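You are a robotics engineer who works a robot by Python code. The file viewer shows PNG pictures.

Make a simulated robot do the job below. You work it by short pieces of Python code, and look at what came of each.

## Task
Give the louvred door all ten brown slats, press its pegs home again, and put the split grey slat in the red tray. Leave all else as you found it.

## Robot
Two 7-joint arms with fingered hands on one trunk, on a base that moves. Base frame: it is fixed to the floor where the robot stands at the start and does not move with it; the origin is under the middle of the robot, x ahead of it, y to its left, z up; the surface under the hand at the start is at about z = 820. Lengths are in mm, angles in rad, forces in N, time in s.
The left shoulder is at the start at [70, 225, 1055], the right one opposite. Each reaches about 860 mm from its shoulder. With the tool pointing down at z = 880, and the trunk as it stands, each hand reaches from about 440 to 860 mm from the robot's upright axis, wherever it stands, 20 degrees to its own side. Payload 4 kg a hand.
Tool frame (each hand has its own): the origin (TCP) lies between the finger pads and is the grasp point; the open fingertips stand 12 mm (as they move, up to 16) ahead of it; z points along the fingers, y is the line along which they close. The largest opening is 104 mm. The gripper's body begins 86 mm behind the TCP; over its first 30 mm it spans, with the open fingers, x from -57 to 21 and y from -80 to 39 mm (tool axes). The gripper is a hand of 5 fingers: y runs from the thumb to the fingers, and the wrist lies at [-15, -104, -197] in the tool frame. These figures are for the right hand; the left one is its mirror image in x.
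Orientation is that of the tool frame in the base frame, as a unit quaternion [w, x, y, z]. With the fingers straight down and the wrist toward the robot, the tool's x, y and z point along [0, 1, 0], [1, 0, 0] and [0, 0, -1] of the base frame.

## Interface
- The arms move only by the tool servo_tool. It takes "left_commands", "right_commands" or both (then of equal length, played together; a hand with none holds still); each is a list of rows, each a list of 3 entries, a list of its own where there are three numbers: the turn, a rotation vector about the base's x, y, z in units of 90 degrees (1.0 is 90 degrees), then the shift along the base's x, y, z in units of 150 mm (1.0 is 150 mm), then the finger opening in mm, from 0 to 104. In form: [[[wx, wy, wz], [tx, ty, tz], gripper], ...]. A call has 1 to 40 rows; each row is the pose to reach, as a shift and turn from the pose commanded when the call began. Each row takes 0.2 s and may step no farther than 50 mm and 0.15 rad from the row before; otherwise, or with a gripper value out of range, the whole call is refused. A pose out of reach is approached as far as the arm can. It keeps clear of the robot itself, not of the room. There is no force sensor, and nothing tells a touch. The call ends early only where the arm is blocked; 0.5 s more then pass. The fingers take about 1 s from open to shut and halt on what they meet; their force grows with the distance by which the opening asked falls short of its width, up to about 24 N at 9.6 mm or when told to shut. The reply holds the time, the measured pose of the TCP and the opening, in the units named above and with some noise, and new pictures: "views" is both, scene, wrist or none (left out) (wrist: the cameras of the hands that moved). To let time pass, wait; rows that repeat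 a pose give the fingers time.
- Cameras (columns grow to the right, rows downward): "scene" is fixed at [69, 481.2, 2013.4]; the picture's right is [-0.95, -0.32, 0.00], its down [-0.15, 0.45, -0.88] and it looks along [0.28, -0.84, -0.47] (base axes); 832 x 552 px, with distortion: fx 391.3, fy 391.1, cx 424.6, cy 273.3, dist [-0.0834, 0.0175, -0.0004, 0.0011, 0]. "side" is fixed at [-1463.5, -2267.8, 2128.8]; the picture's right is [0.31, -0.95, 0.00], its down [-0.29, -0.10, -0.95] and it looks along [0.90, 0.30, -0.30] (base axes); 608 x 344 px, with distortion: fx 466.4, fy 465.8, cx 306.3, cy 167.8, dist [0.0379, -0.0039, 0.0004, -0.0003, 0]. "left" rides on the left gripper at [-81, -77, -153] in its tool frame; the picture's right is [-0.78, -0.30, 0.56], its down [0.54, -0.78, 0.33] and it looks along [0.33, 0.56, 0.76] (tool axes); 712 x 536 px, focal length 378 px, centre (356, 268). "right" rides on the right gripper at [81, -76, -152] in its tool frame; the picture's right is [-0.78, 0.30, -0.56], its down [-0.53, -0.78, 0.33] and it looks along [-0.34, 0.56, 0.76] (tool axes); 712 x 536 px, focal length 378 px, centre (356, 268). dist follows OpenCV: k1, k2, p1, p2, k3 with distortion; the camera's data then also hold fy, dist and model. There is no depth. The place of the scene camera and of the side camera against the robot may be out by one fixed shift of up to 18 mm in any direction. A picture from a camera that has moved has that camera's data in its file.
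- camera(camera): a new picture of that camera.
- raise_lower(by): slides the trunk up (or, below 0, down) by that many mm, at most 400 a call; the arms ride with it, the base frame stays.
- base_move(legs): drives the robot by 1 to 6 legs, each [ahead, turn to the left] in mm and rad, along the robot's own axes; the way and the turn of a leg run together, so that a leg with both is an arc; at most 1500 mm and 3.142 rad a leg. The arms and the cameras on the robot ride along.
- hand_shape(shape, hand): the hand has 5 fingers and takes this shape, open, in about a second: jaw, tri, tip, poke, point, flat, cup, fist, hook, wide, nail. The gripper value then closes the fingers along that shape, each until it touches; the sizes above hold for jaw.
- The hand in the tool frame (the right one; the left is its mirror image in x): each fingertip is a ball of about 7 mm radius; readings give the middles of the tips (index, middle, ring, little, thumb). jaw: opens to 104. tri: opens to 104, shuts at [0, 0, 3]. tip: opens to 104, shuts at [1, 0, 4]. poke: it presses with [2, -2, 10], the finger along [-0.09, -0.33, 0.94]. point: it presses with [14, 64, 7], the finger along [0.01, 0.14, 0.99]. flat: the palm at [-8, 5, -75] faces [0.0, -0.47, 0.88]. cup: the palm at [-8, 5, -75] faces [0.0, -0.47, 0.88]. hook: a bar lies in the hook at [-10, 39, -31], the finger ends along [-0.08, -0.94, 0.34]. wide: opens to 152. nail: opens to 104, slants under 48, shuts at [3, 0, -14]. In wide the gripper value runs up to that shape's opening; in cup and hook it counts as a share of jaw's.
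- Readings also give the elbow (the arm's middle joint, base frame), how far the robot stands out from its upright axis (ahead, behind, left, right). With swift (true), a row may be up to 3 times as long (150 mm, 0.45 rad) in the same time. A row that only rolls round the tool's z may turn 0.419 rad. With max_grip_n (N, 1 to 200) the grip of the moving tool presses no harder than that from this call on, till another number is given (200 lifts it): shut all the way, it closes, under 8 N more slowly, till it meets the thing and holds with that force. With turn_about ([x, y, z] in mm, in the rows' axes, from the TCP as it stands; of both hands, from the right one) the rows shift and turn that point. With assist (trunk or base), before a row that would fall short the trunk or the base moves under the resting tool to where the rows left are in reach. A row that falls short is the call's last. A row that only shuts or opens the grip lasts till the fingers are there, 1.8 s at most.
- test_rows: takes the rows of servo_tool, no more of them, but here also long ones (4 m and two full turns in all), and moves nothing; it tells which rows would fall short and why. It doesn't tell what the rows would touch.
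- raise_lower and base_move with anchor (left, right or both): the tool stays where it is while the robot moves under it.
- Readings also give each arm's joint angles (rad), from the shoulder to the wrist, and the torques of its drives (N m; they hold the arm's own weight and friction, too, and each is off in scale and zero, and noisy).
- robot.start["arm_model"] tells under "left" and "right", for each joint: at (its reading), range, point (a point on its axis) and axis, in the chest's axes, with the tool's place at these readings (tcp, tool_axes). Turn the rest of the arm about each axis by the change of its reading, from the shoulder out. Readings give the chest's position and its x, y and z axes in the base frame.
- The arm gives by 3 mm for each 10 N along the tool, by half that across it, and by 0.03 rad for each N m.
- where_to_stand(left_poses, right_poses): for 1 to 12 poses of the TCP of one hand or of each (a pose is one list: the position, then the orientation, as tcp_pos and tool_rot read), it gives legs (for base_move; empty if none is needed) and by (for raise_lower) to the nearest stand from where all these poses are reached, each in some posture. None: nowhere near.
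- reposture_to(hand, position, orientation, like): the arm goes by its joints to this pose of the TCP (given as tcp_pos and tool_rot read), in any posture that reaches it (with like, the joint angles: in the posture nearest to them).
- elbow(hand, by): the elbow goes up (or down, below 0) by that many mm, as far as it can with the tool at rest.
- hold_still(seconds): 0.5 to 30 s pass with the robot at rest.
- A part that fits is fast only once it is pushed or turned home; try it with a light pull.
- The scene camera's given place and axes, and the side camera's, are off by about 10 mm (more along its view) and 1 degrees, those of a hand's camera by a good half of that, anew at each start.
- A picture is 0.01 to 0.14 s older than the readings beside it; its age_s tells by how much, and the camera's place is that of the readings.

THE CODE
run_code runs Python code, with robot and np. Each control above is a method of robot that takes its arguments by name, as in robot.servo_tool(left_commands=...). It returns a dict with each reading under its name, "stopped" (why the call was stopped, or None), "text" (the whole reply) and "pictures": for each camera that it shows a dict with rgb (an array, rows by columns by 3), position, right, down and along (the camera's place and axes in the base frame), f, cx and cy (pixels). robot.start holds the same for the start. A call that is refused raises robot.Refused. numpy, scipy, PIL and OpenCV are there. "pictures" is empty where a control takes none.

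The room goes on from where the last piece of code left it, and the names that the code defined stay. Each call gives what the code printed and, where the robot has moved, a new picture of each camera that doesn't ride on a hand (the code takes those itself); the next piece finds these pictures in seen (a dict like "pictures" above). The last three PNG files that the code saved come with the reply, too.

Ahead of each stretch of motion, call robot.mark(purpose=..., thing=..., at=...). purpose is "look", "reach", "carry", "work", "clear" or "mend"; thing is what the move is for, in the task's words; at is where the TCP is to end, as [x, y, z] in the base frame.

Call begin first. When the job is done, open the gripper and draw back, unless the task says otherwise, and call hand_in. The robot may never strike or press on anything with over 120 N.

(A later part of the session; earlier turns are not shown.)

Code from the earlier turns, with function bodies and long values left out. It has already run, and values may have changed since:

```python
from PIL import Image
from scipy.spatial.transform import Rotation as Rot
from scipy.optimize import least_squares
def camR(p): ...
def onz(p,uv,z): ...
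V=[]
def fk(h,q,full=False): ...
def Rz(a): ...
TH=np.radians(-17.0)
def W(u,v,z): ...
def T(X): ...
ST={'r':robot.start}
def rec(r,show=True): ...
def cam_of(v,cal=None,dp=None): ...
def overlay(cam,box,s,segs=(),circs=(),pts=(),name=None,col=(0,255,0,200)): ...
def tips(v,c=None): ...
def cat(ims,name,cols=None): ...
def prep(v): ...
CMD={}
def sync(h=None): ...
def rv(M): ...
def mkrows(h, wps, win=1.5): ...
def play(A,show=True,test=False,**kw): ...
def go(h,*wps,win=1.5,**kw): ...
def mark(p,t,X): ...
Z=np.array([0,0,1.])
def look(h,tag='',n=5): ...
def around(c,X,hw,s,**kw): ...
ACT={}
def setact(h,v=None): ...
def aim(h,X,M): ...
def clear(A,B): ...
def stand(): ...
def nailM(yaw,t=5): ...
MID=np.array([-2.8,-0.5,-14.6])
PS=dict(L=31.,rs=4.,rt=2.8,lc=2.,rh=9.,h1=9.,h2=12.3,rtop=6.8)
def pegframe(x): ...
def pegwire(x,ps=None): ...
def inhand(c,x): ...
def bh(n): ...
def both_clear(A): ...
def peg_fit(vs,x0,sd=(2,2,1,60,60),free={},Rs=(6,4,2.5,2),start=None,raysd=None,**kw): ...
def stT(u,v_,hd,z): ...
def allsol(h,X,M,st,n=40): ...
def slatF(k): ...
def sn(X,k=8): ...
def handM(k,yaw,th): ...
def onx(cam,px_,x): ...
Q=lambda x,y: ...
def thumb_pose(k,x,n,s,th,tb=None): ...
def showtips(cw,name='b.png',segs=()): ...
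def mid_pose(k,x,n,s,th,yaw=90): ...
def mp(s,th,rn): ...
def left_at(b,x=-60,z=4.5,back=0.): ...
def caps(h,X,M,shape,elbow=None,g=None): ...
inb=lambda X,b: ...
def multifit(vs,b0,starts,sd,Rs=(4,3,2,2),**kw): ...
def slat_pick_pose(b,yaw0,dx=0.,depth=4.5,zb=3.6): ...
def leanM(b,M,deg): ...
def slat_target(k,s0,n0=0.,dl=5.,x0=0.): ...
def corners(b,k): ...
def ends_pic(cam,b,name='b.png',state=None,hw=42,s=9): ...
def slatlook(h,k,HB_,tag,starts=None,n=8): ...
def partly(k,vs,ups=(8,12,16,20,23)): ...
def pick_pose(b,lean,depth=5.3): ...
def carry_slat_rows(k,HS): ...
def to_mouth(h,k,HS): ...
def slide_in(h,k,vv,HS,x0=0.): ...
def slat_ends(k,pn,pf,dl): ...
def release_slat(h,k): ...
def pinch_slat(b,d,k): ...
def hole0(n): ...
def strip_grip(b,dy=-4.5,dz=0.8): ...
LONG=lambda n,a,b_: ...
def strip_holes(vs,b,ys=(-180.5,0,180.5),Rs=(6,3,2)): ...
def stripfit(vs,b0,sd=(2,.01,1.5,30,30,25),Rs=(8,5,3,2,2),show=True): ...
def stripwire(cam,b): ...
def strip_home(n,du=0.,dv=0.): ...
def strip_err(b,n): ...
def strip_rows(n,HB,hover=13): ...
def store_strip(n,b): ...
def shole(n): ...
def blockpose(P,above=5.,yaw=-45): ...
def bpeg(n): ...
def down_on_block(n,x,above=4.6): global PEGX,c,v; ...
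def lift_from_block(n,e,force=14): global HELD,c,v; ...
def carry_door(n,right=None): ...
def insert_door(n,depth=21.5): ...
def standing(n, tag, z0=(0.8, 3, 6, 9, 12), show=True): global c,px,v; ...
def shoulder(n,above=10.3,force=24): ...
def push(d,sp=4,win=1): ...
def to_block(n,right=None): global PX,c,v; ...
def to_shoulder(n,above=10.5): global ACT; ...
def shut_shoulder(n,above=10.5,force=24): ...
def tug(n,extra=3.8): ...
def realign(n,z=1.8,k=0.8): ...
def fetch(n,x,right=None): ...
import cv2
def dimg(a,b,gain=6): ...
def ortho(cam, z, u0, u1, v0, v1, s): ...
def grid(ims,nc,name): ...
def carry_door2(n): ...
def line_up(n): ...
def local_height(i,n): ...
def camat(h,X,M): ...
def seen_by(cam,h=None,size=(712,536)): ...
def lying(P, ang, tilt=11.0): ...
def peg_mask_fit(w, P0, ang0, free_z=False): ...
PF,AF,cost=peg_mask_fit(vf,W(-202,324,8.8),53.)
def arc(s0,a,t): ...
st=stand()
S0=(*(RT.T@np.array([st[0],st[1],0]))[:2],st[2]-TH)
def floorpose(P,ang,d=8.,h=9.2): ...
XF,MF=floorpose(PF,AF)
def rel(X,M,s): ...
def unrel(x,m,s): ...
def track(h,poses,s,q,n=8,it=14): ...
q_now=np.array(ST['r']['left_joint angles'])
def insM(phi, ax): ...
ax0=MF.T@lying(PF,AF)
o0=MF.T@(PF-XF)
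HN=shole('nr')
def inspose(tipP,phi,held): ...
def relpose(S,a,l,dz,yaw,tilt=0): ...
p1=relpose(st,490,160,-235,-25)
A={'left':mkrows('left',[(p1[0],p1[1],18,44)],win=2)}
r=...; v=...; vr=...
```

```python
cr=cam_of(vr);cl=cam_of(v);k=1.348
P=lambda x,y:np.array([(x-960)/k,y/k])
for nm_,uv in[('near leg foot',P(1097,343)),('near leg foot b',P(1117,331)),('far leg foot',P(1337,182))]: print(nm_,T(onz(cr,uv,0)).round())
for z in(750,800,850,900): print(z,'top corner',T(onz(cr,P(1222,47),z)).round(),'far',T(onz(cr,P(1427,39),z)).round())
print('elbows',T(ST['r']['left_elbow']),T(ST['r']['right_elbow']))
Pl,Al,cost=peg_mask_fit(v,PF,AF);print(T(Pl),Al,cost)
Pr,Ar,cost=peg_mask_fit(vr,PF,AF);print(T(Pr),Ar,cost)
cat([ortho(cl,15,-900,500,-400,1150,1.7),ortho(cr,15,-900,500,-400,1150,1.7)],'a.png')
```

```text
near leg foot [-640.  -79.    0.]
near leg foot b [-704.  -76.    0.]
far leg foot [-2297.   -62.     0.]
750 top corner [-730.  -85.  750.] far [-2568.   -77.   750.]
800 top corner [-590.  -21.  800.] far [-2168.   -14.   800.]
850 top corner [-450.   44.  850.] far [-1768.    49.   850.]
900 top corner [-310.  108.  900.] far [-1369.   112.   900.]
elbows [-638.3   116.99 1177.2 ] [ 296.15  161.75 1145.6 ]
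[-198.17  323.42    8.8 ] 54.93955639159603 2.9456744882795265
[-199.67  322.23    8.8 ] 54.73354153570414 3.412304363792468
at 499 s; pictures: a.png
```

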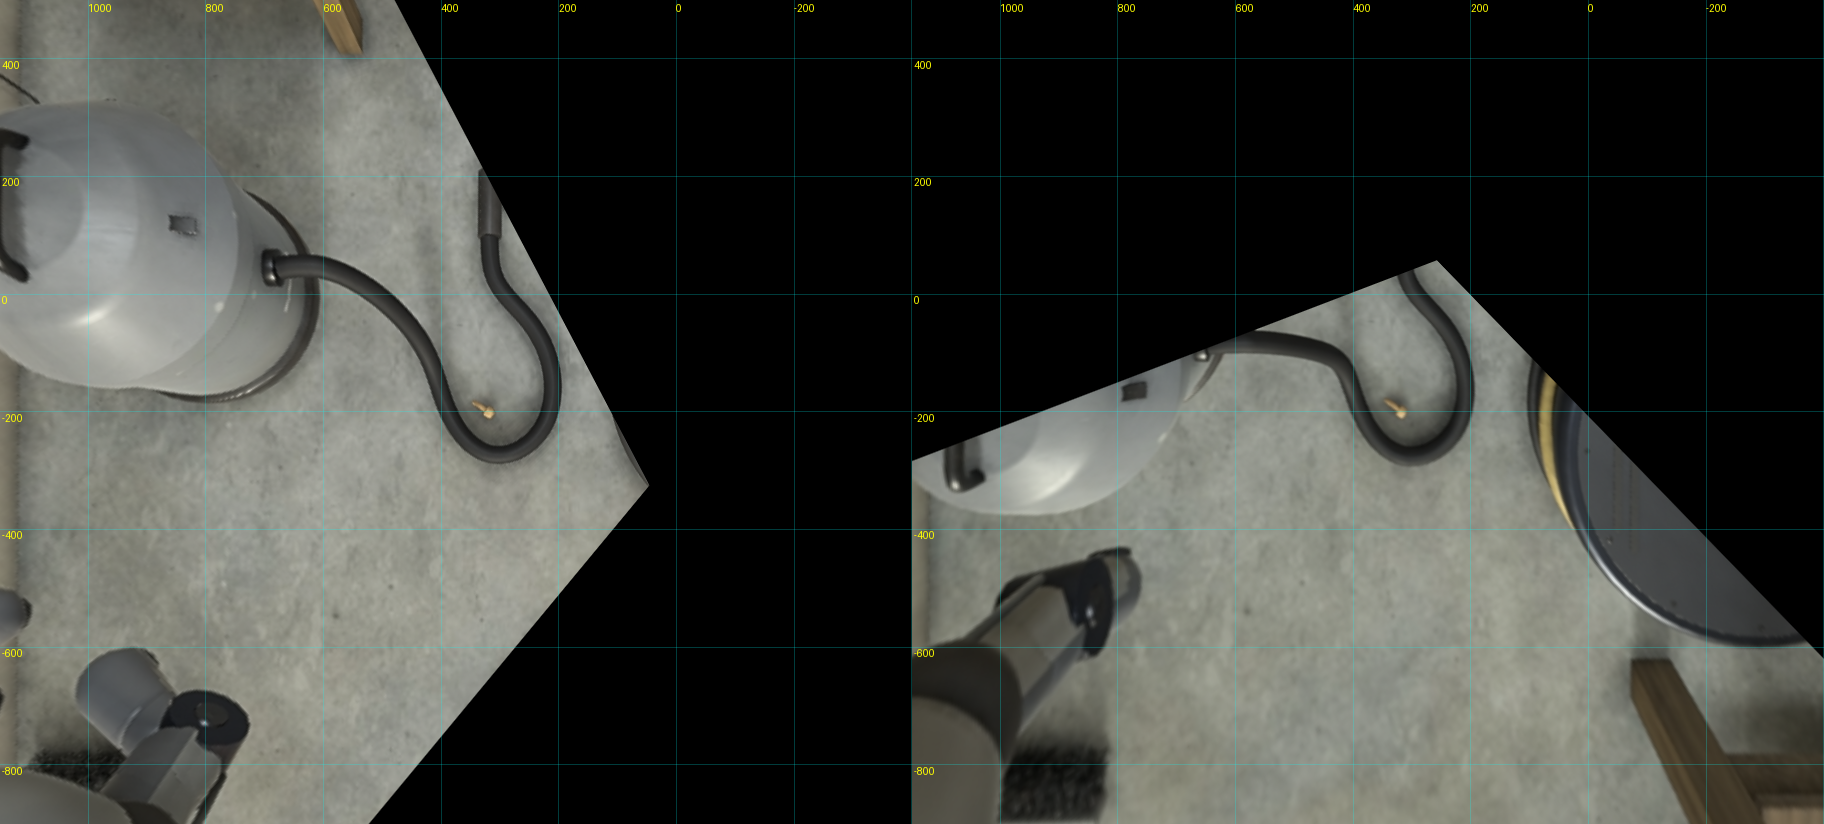

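```python
PF=(Pl+Pr+PF)/3;AF=54.7;XF,MF=floorpose(PF,AF);print(T(PF),T(XF))
S1=stand();DZ=S1[3]-605
q1=np.array(ST['r']['left_joint angles']);Xp=XF+Z*(150+DZ)
q2,mg,worst,ml,el=track('left',[CMD['left'],(Xp,MF)],S1,q1,n=10);print(mg,worst,q2,T(el))
X0=CMD['left'][0];Mm=Rot.from_rotvec(0.35*rv(MF@CMD['left'][1].T)).as_matrix()@CMD['left'][1]
A={'left':mkrows('left',[((X0+Xp)/2,Mm,18,30),(Xp,MF,18,30)],win=2)}
print(both_clear(A));r=play(A,test=True)
def arm_pts(h):
    s=stand();x_,m_,pts,axs=fk(h,np.array(ST['r'][h+'_joint angles']),True);return np.array([T(Rz(s[2])@p+np.array([s[0],s[1],s[3]])) for p in pts])
if 'every row' in r['text']:
    mark('mend','the dropped peg',XF);play(A);print(arm_pts('left').round(),ST['r']['stands out'])
```

```text
[-199.77  323.02    8.8 ] [-198.1   328.22   -5.32]
0.0577333991937683 0.0035751674723604123 [ 0.79  0.16 -1.48  1.5   0.25 -1.95  2.22] [-405.52  164.27  976.21]
159.4
13 rows: every row is in reach
left fingertips at the last pose, as now bent (base frame): [[-100.0, 385.0, 759.0], [-96.0, 360.0, 792.0], [-106.0, 347.0, 799.0], [-114.0, 340.0, 806.0], [-80.0, 359.0, 759.0]]
t 501.7 left n=13 at [-198.54  327.88  745.1 ] err [-0.44 -0.34  0.02] rot [-5.76  3.99  0.34] gap 17.6 q [ 0.82  0.16 -1.51  1.5   0.29 -1.94  2.25]
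[[-304.  -72. 1205.]
 [-374.  -72. 1205.]
 [-389.    0. 1139.]
 [-405.  171.  982.]
 [-313.  205.  958.]
 [-108.  247.  934.]
 [-138.  268.  892.]] [660.0, 270.0, 319.0, 516.0]
at 502 s; pictures: scene, side
```

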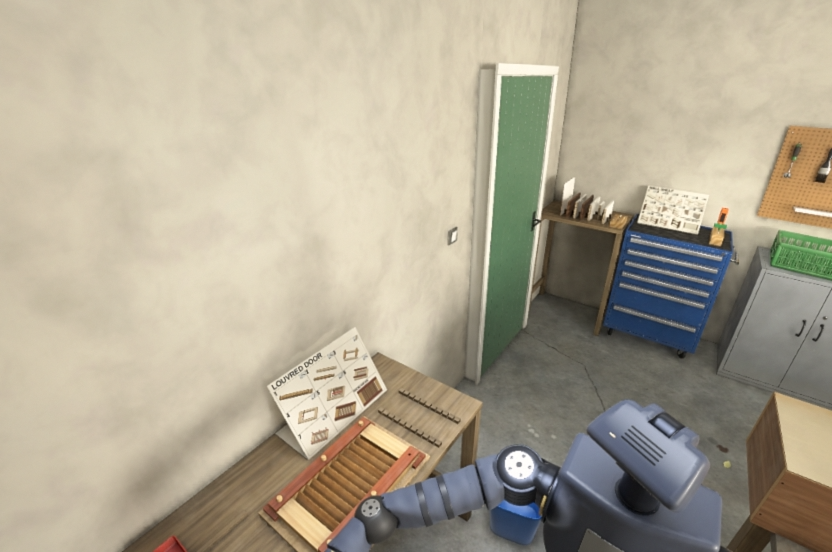

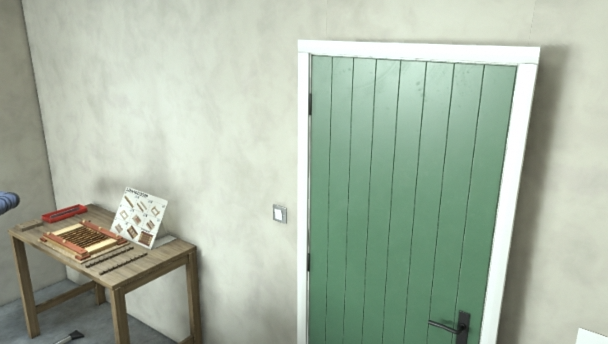

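```python
r=rec(robot.raise_lower(by=-400));print(r['chest position'])
if not r['stopped']:
    r=rec(robot.raise_lower(by=-200));print(r['chest position'])
sync()
v=look('left','over floor peg',8);vr=look('right','over floor peg',8)
cat([Image.fromarray(v['rgb']).resize((960,723),Image.BICUBIC),Image.fromarray(vr['rgb']).resize((960,723),Image.BICUBIC)],'a.png')
Pl,Al,cost=peg_mask_fit(v,PF,AF);print(T(Pl),Al,cost)
Pr,Ar,cost=peg_mask_fit(vr,PF,AF);print(T(Pr),Ar,cost)
```

```text
t 507.1 stopped None
  left T=[-197.88  327.77  345.6 ] z=[-0.066, 0.044, -0.997] y=[-0.812, 0.578, 0.079] gap 17.6
  right T=[116.28 429.25 578.7 ] z=[-0.359, -0.102, -0.928] y=[-0.926, -0.089, 0.368] gap 80.2
[-185.7, -92.6, 804.8]
t 510.1 stopped None
  left T=[-198.58  326.3   145.9 ] z=[-0.066, 0.044, -0.997] y=[-0.812, 0.578, 0.079] gap 17.6
  right T=[114.96 428.43 379.4 ] z=[-0.36, -0.104, -0.927] y=[-0.925, -0.089, 0.369] gap 80.2
[-184.9, -92.9, 607.2]
[-198.96  324.22    8.8 ] 55.762402999849 6.452954227295043
[-201.02  323.02    8.8 ] 54.20066662663228 3.558939087409394
at 510 s; pictures: scene, side, a.png
```

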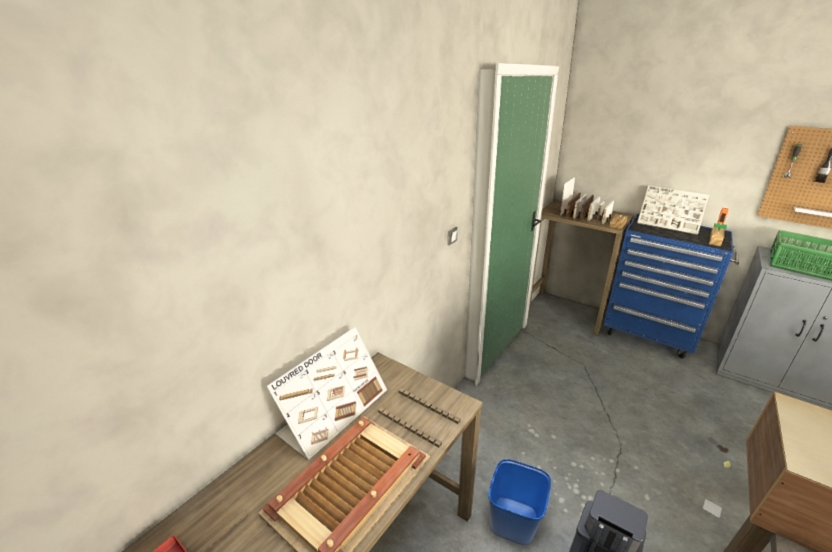

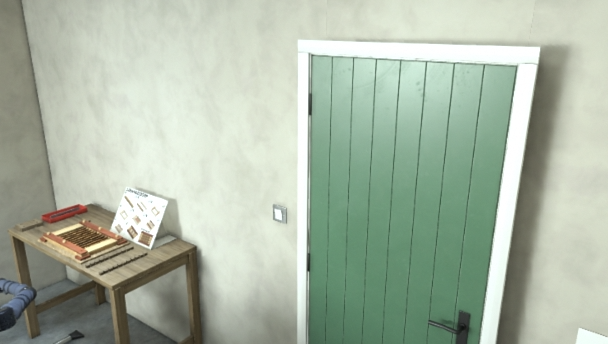

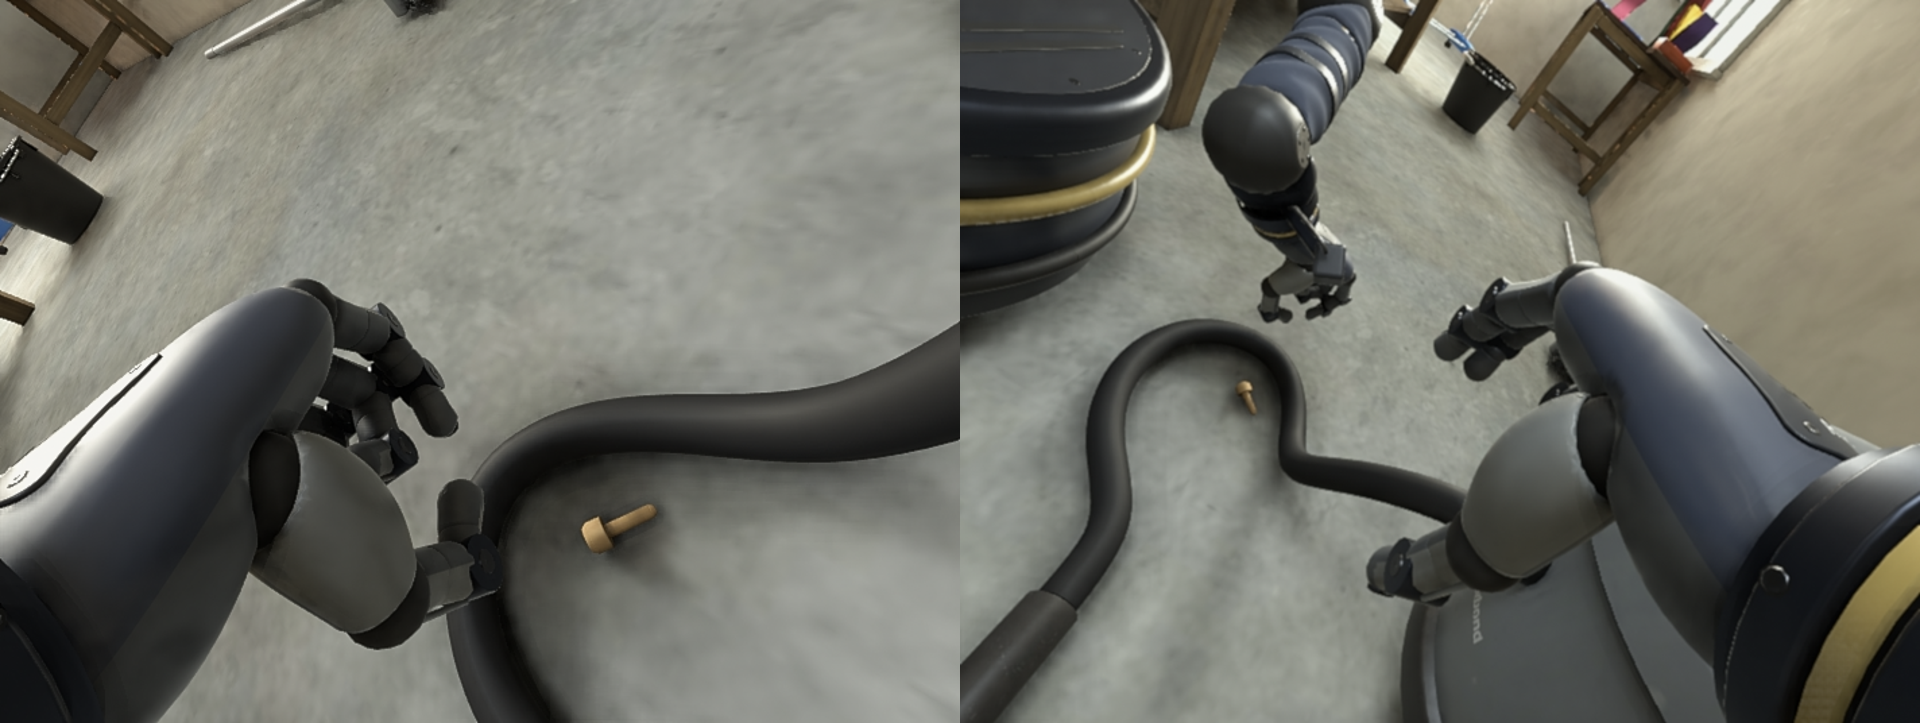

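```python
PF=Pl;AF=Al;XF,MF=floorpose(PF,AF)
r=go('left',(XF+Z*45,MF,17,30),(XF+Z*25,MF,17,10),win=1.5)
def xof(P,ax):
    k=np.cross(Z,ax);return np.r_[P,(k/np.linalg.norm(k)*np.arccos(ax[2]))[:2]*1000]
def floorfit(w,P,ang,zsd=0.4):
    prep(w);w['hand']=np.zeros((536,712),bool)
    x,ps,sdv,med,SS=peg_fit([w],xof(P,lying(P,ang)),sd=(2,2,zsd,40,40),Rs=(4,3,2,1.5));o,M=pegframe(x);a=T(-M[:,2]*1000)
    print('peg',T(o),'ang %.1f tilt %.1f fit %.2f'%(np.degrees(np.arctan2(a[1],a[0])),np.degrees(np.arcsin(-a[2]/1000)),med),len(SS[0][5]));return x,np.degrees(np.arctan2(a[1],a[0]))
v=look('left','near floor peg',10);c=cam_of(v)
Pl,Al,cost=peg_mask_fit(v,PF,AF);print(T(Pl),Al,cost)
x,ang=floorfit(v,Pl,Al);x2,_=floorfit(v,Pl,Al,zsd=4)
b=(290,260,470,420);im=overlay(c,b,5.2,pegwire(x),tips(v));im2=overlay(c,b,5.2).point(lambda p:int(255*(p/255)**.6));cat([im,im2],'l.png')
```

```text
t 512.0 left n=8 at [-197.    331.07   17.9 ] err [ 0.39  1.63 -1.78] rot [ 4.71  3.55 -3.35] gap 17.4 q [ 0.69  0.02 -1.59  1.02  0.2  -1.6   2.3 ]
[-199.43  324.68    8.8 ] 54.81514149293503 156.79603873565372
peg [-198.81  324.3     8.57] ang 55.9 tilt 8.9 fit 0.11 128
peg [-199.29  324.23    7.98] ang 56.3 tilt 9.6 fit 0.10 129
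at 512 s; pictures: scene, side, l.png
```

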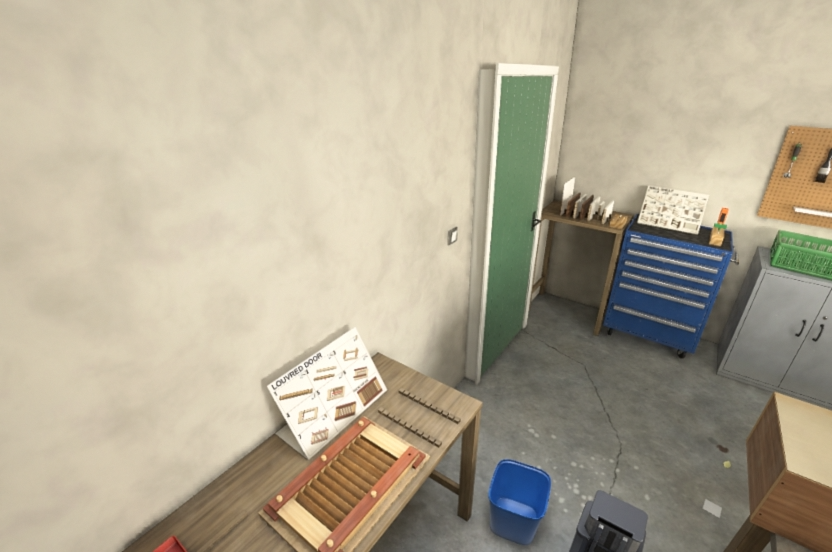

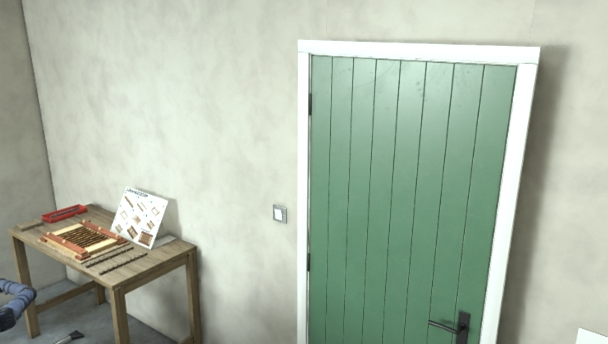

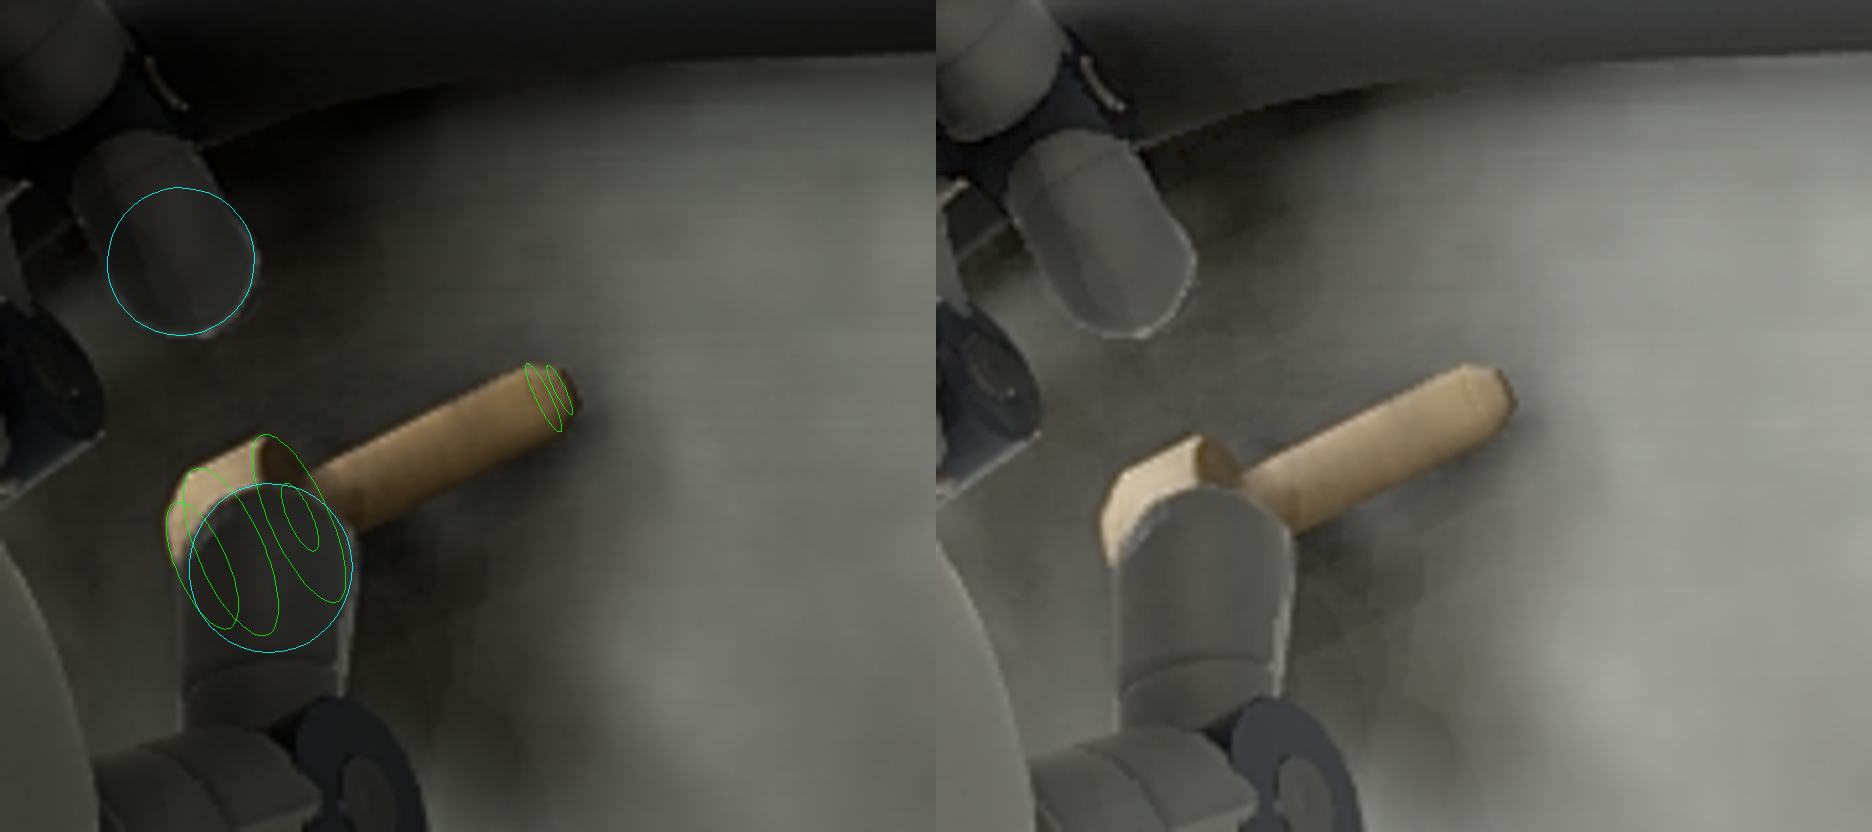

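```python
PF=(x[:3]+x2[:3])/2;AF=56.
setact('left',v);print(T(ACT['left'][0]),rv(ACT['left'][1])*1000)
ACT['left']=(ACT['left'][0]*0.6,Rot.from_rotvec(0.5*rv(ACT['left'][1])).as_matrix())
Xg,Mg=aim('left',*floorpose(PF,AF,d=9.,h=8.0))
r=go('left',(Xg+Z*10,Mg,17,7),(Xg,Mg,17,4),win=1);print(r['left_fingertips'][0],r['left_fingertips'][4],r['left_joint torques'])
def floorlook(tag,P,ang,zsd=1.5):
    global v,c,x
    v=look('left',tag,10);c=cam_of(v);x,ang=floorfit(v,P,ang,zsd=zsd);o,ax=inhand(c,x)
    print('underside - pinch (tool)',o-MID,'axis',np.round(ax,3),'pinch height',(c['X']+c['M']@MID)[2])
    b=(280,260,460,420);g=lambda im:im.point(lambda p:int(255*(p/255)**.6));cat([g(overlay(c,b,5.2,pegwire(x),tips(v))),g(overlay(c,b,5.2))],'l.png');return ang
ang=floorlook('at floor peg',PF,AF)
vr=look('right','at floor peg',8);around(cam_of(vr),PF+Z*10,60,8).point(lambda p:int(255*(p/255)**.6)).save('r.png')
```

```text
[ 0.6   0.65 -1.57] [ 5.5   0.96 -0.91]
t 513.5 left n=6 at [-196.32  330.54   -6.2 ] err [ 0.98  0.61 -0.63] rot [-1.74  0.22  2.34] gap 17.4 q [ 0.66 -0.04 -1.58  0.88  0.18 -1.51  2.3 ]
[-3.0, 16.1, -13.5] [-1.6, -16.0, -14.6] [9.6, -5.17, 3.3, 2.3, -0.7, -0.24, -0.04]
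peg [-199.87  322.13    9.04] ang 58.5 tilt 7.8 fit 0.16 54
underside - pinch (tool) [12.32 -0.18 -0.71] axis [ 0.99 -0.03 -0.14] pinch height 8.3289798320148
at 514 s; pictures: scene, side, l.png, r.png
```

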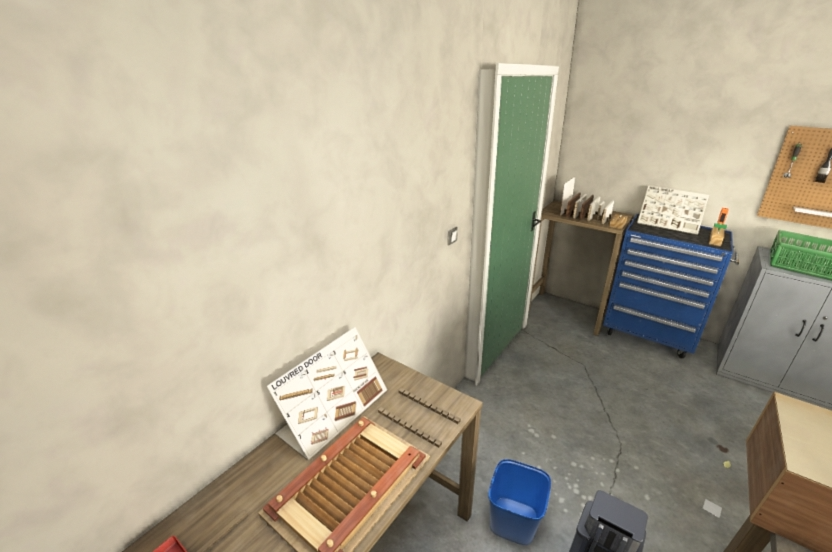

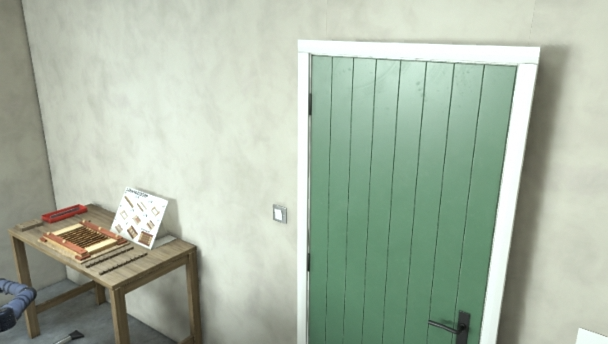

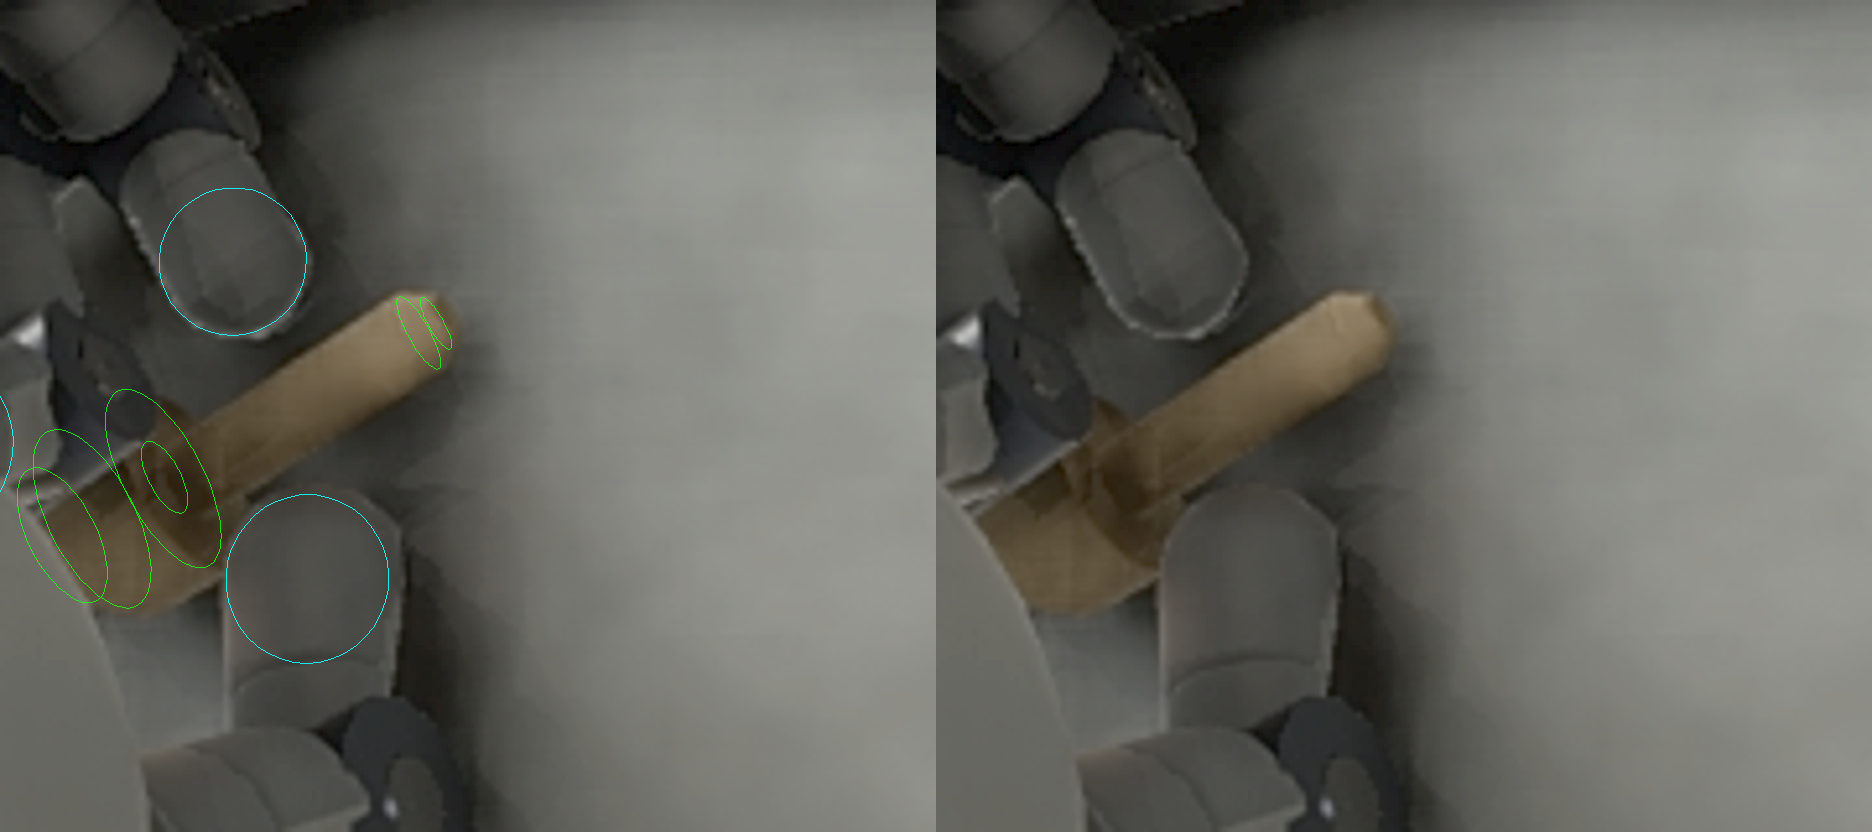

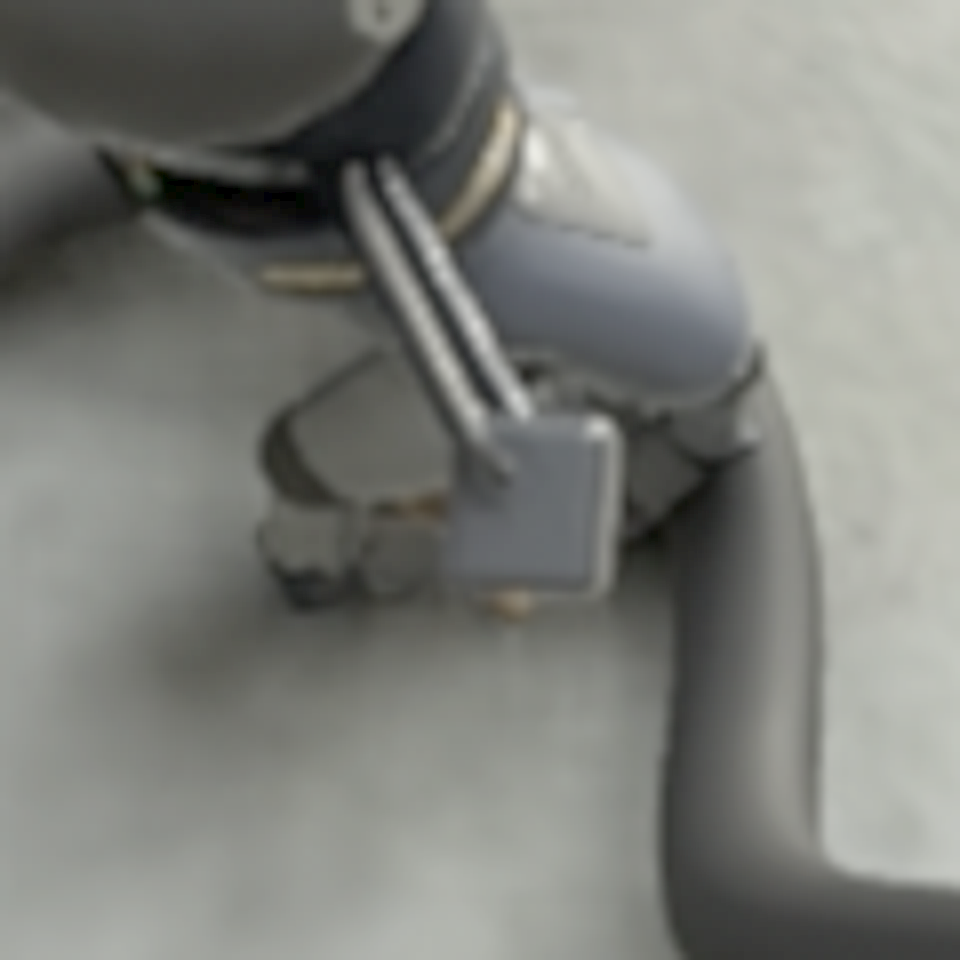

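```python
d=c['M']@np.array([2.2,0,0])-Z*1.2
r=play({'left':np.array([np.r_[0,0,0,d,17]])})
ang=floorlook('at floor peg 2',PF,AF)
```

```text
t 514.0 left n=1 at [-197.77  329.47   -6.7 ] err [0.76 1.37 0.07] rot [-0.55 -1.38  2.27] gap 17.4 q [ 0.66 -0.03 -1.58  0.89  0.18 -1.51  2.3 ]
peg [-198.76  324.33    9.16] ang 58.4 tilt 7.3 fit 0.41 26
underside - pinch (tool) [ 8.02 -0.22 -1.51] axis [ 0.99 -0.03 -0.13] pinch height 7.675436015599992
at 514 s; pictures: scene, side, l.png
```

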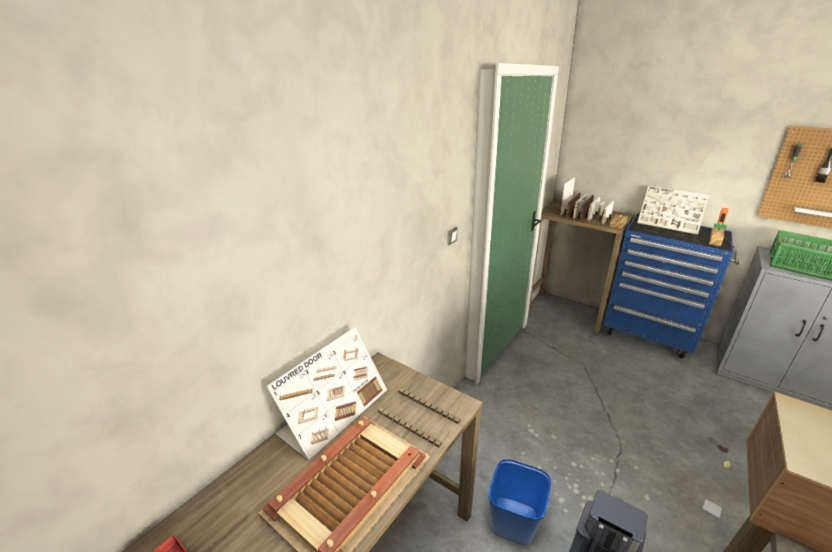

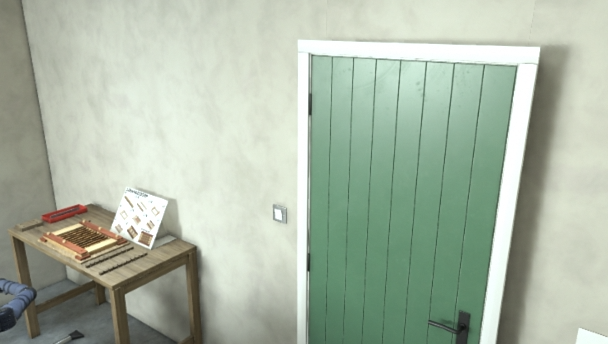

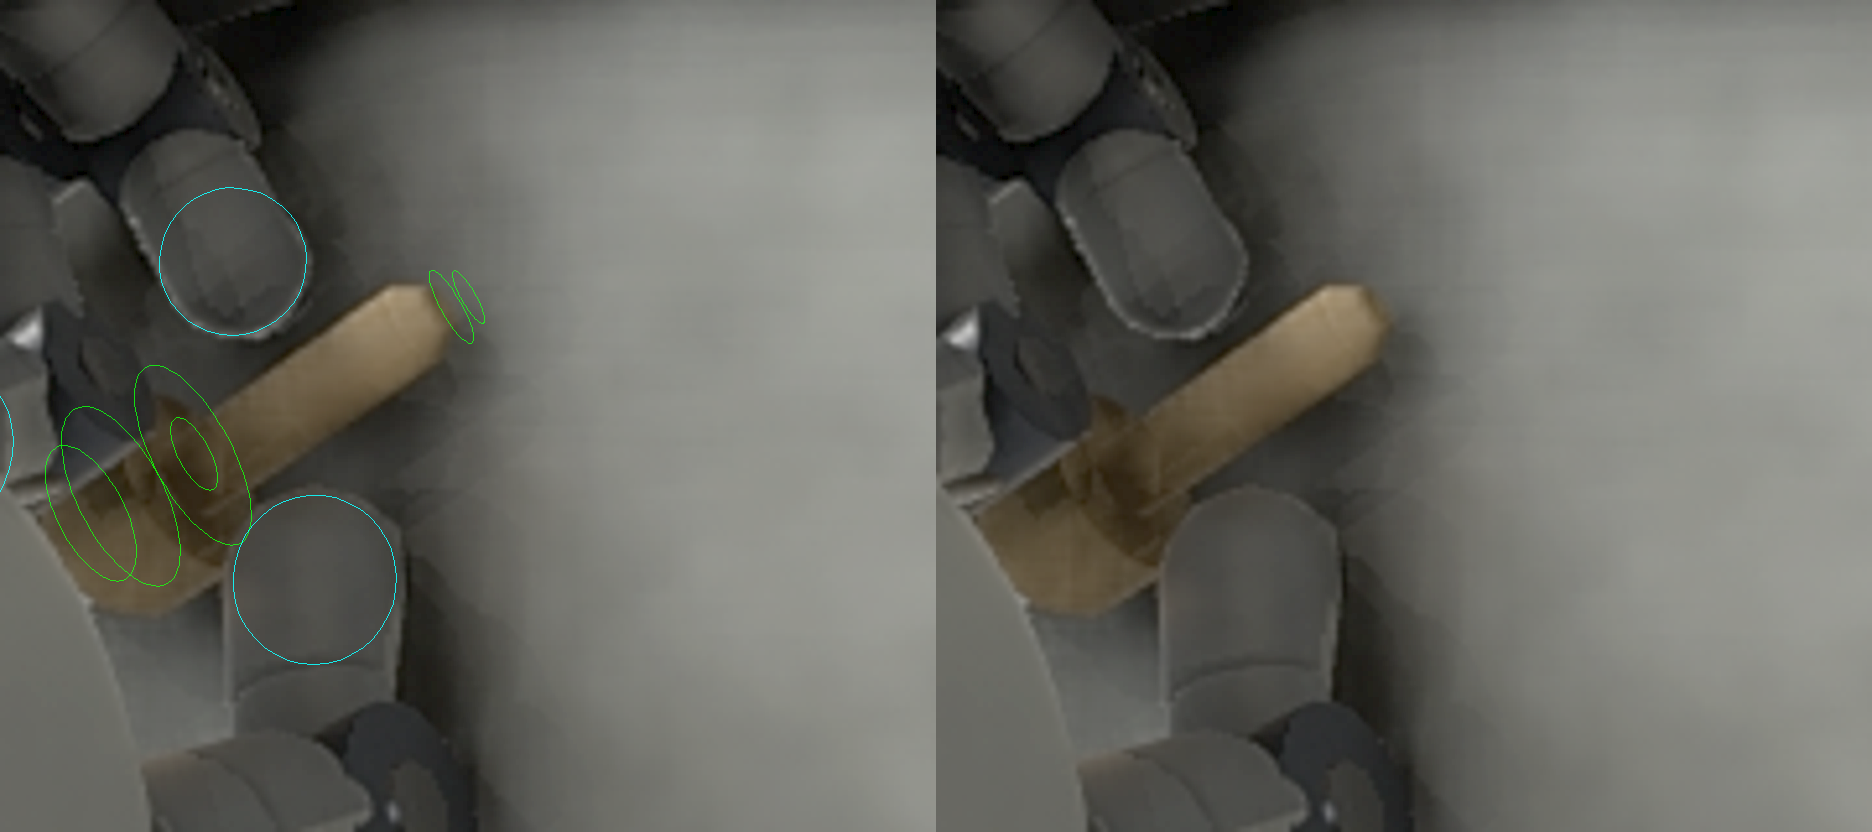

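```python
d=c['M']@np.array([1.6,0,0]);d[2]=0
r=play({'left':np.array([np.r_[0,0,0,d*.4+Z*3,17],np.r_[0,0,0,d+Z*3,17],np.r_[0,0,0,d+Z*0.3,17]])})
ang=floorlook('at floor peg 3',PF,AF,zsd=0.5)
```

```text
t 515.0 left n=3 at [-198.18  328.09   -6.4 ] err [1.23 1.31 0.07] rot [-0.55 -1.38  2.27] gap 17.4 q [ 0.66 -0.02 -1.58  0.91  0.18 -1.52  2.31]
peg [-200.64  325.88    8.42] ang 56.8 tilt 9.7 fit 0.51 22
underside - pinch (tool) [ 5.67  1.43 -0.23] axis [ 0.99  0.   -0.17] pinch height 8.0839060497248
at 515 s; pictures: scene, side, l.png
```

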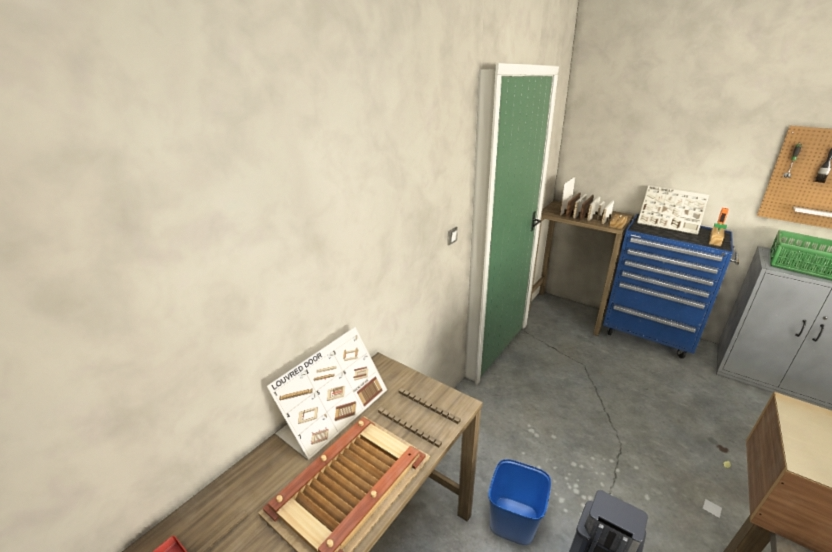

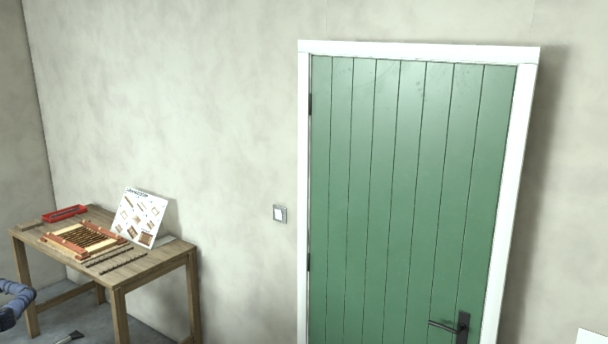

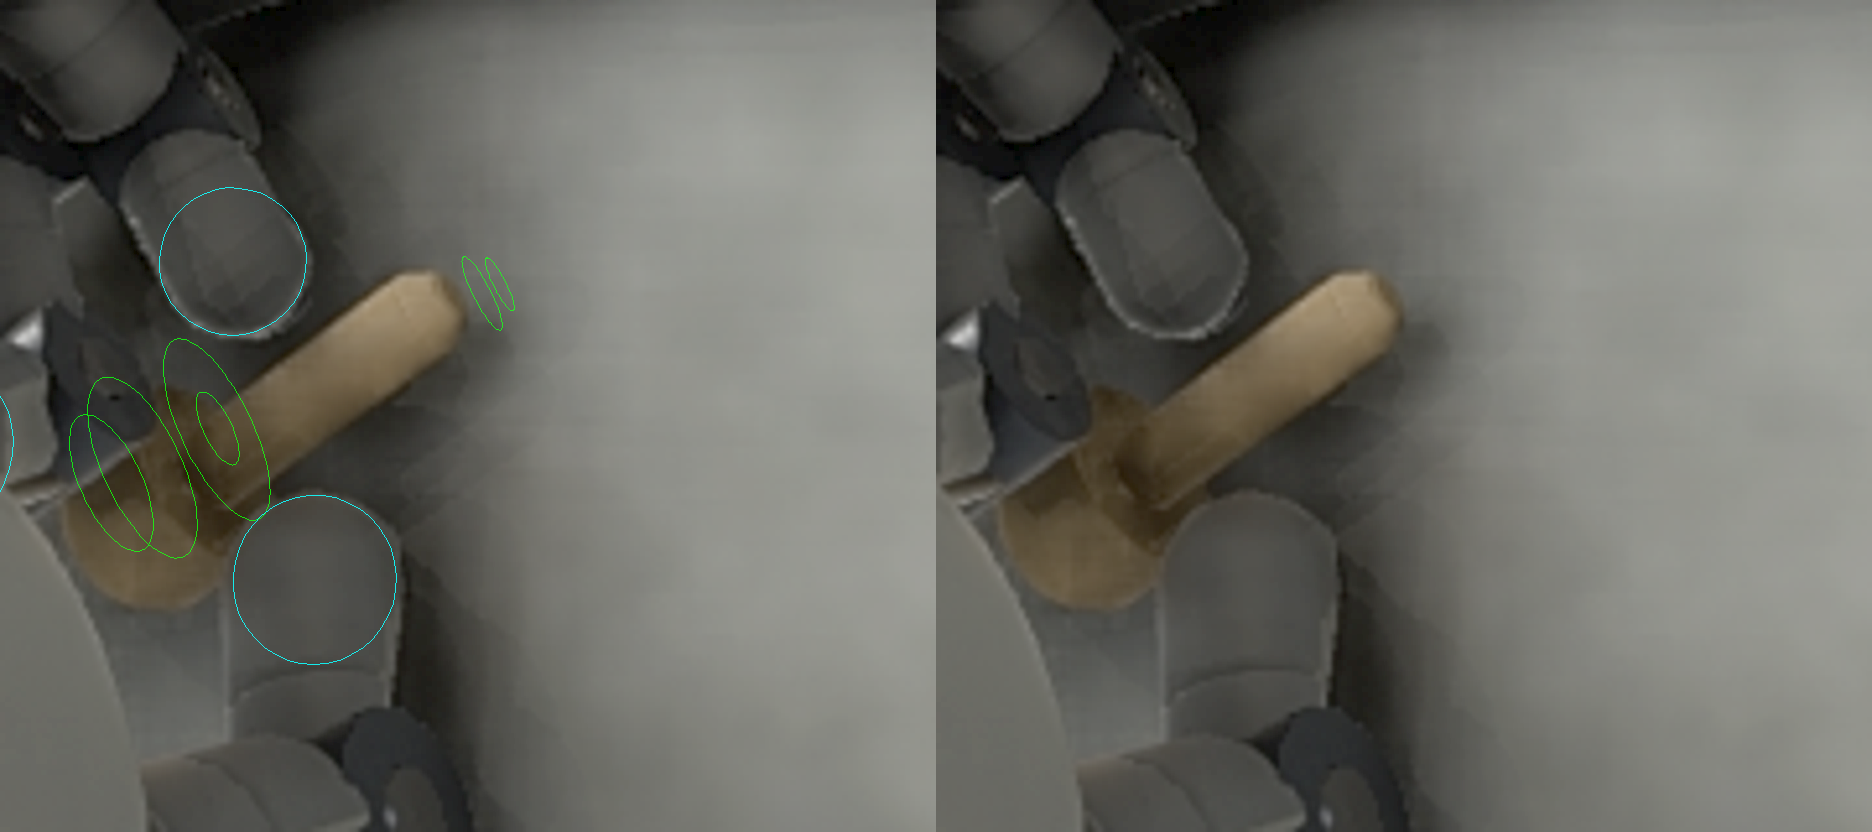

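```python
def polymask(polys,org=(280,260),s=5.2):
    m=np.zeros((536*4,712*4),np.uint8)
    for p in polys: cv2.fillPoly(m,[((np.array(p)/s+org)*4).astype(np.int32)],1)
    return cv2.dilate(cv2.resize(m,(712,536),interpolation=cv2.INTER_NEAREST),np.ones((3,3),np.uint8))>0
def silfit(w,o0,ax0,occ,box=(280,290,400,400),sd=(3,3,3,.3,.3),L=30.1,thr=(.14,.26),show='l.png'):
    # silhouette fit in the tool frame: o = middle of the head's underside, ax = axis toward the head
    cam=cam_of(w);x0,y0,x1,y1=box;f=cv2.GaussianBlur(w['rgb'].astype(np.float32),(0,0),.5)[y0:y1,x0:x1];m=np.clip(((f[...,0]-f[...,2])/(f[...,0]+f[...,2]+4)-thr[0])/(thr[1]-thr[0]),0,1)
    yy,xx=np.mgrid[y0:y1,x0:x1]+.5;dr=np.stack([(xx-cam['cx'])/cam['f'],(yy-cam['cy'])/cam['f'],np.ones_like(xx)],-1)@camR(cam)@cam['M'];dr/=np.linalg.norm(dr,axis=-1,keepdims=True)
    C=cam['M'].T@(cam['position']-cam['X']);use=~occ[y0:y1,x0:x1];dr=dr[use];mm=m[use];dist=np.linalg.norm(o0-C);ts=dist+np.linspace(-32,22,109)
    ax0=np.array(ax0)/np.linalg.norm(ax0);e1=np.cross(ax0,[0,1,0]);e1/=np.linalg.norm(e1);e2=np.cross(ax0,e1)
    un=lambda y:(o0+y[:3],(ax0+y[3]*e1+y[4]*e2)/np.linalg.norm(ax0+y[3]*e1+y[4]*e2))
    def model(y,bl):
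        o,ax=un(y);p=C+dr[:,None,:]*ts[:,None]-o;h=p@ax;r_=np.sqrt(np.maximum((p*p).sum(-1)-h*h,0))
        d1=np.maximum(r_-np.where(h>8.1,9-(h-8.1)*.62,9.),np.maximum(-h,h-11.6));d2=np.maximum(r_-np.minimum(3.62,2.6+(h+L)*.56),np.maximum(h,-h-L))
        return 1/(1+np.exp(np.clip(np.minimum(d1,d2).min(-1)/bl,-30,30)))
    y=np.zeros(5)
    for bl in(.8,.35,.2):
        s=least_squares(lambda y:np.r_[model(y,bl)-mm,.5*y/np.array(sd)],y,x_scale=[1,1,1,.05,.05],diff_step=None,loss='soft_l1',f_scale=.4,max_nfev=25);y=s.x
    o,ax=un(y);print('underside-pinch',o-MID,'axis',np.round(ax,3),'tip-pinch',o-ax*L-MID,'cost %.1f'%s.cost)
    if show:
        xx_=xof(cam['X']+cam['M']@o,cam['M']@ax);g=lambda im:im.point(lambda p:int(255*(p/255)**.6));sc=760/(x1-x0)
        mi=Image.fromarray((np.where(use,m,.3)*255).astype(np.uint8)).resize((380,int((y1-y0)*sc/2))).convert('RGB')
        cat([g(overlay(cam,box,sc,pegwire(xx_,{**PS,'L':L}),tips(w))),g(overlay(cam,box,sc)),mi],show)
    return o,ax
OCC=polymask([[(0,300),(45,300),(95,320),(135,370),(155,420),(145,447),(20,517),(0,505)],[(0,503),(52,560),(102,640),(132,740),(142,832),(0,832)],[(226,580),(243,518),(290,488),(340,492),(402,540),(407,700),(226,740)]])
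for i in(-3,-1):
    w=[w for w in V if w['cam']=='left'][i];print(w['tag']);o,ax=silfit(w,MID+np.array([10,0,0.]),[.98,0,-.15],OCC,thr=(.1,.22),show='a.png' if i==-3 else 'l.png')
    cw=cam_of(w);print('  world underside',T(cw['X']+cw['M']@o),'tip',T(cw['X']+cw['M']@(o-30.1*ax)))
```

```text
at floor peg
underside-pinch [ 8.51 -3.24 -2.94] axis [1.   0.01 0.06] tip-pinch [-21.53  -3.48  -4.79] cost 45.8
  world underside [-195.07  323.51   11.03] tip [-178.05  348.27   12.83]
at floor peg 3
underside-pinch [ 6.25 -3.61 -3.69] axis [ 0.99 -0.01  0.11] tip-pinch [-23.67  -3.38  -7.01] cost 51.4
  world underside [-196.57  322.46   11.49] tip [-179.93  347.32   14.84]
at 515 s; pictures: none, as the robot has not moved
```

View /tmp/l.png

```text
The path /tmp/l.png does not exist. Please provide a valid path.
```

```python
for nm_ in('a.png','l.png'):
    im=Image.open(nm_);print(im.size);im.resize((int(im.width*.9),int(im.height*.9))).save('s_'+nm_)
```

```text
(2280, 696)
(2280, 696)
at 515 s; pictures: none, as the robot has not moved
```

```python
for nm_ in('a.png','l.png'):
    im=Image.open(nm_);im.resize((int(im.width*.8),int(im.height*.8))).save('s_'+nm_)
```

```text
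at 515 s; pictures: s_a.png, s_l.png
```

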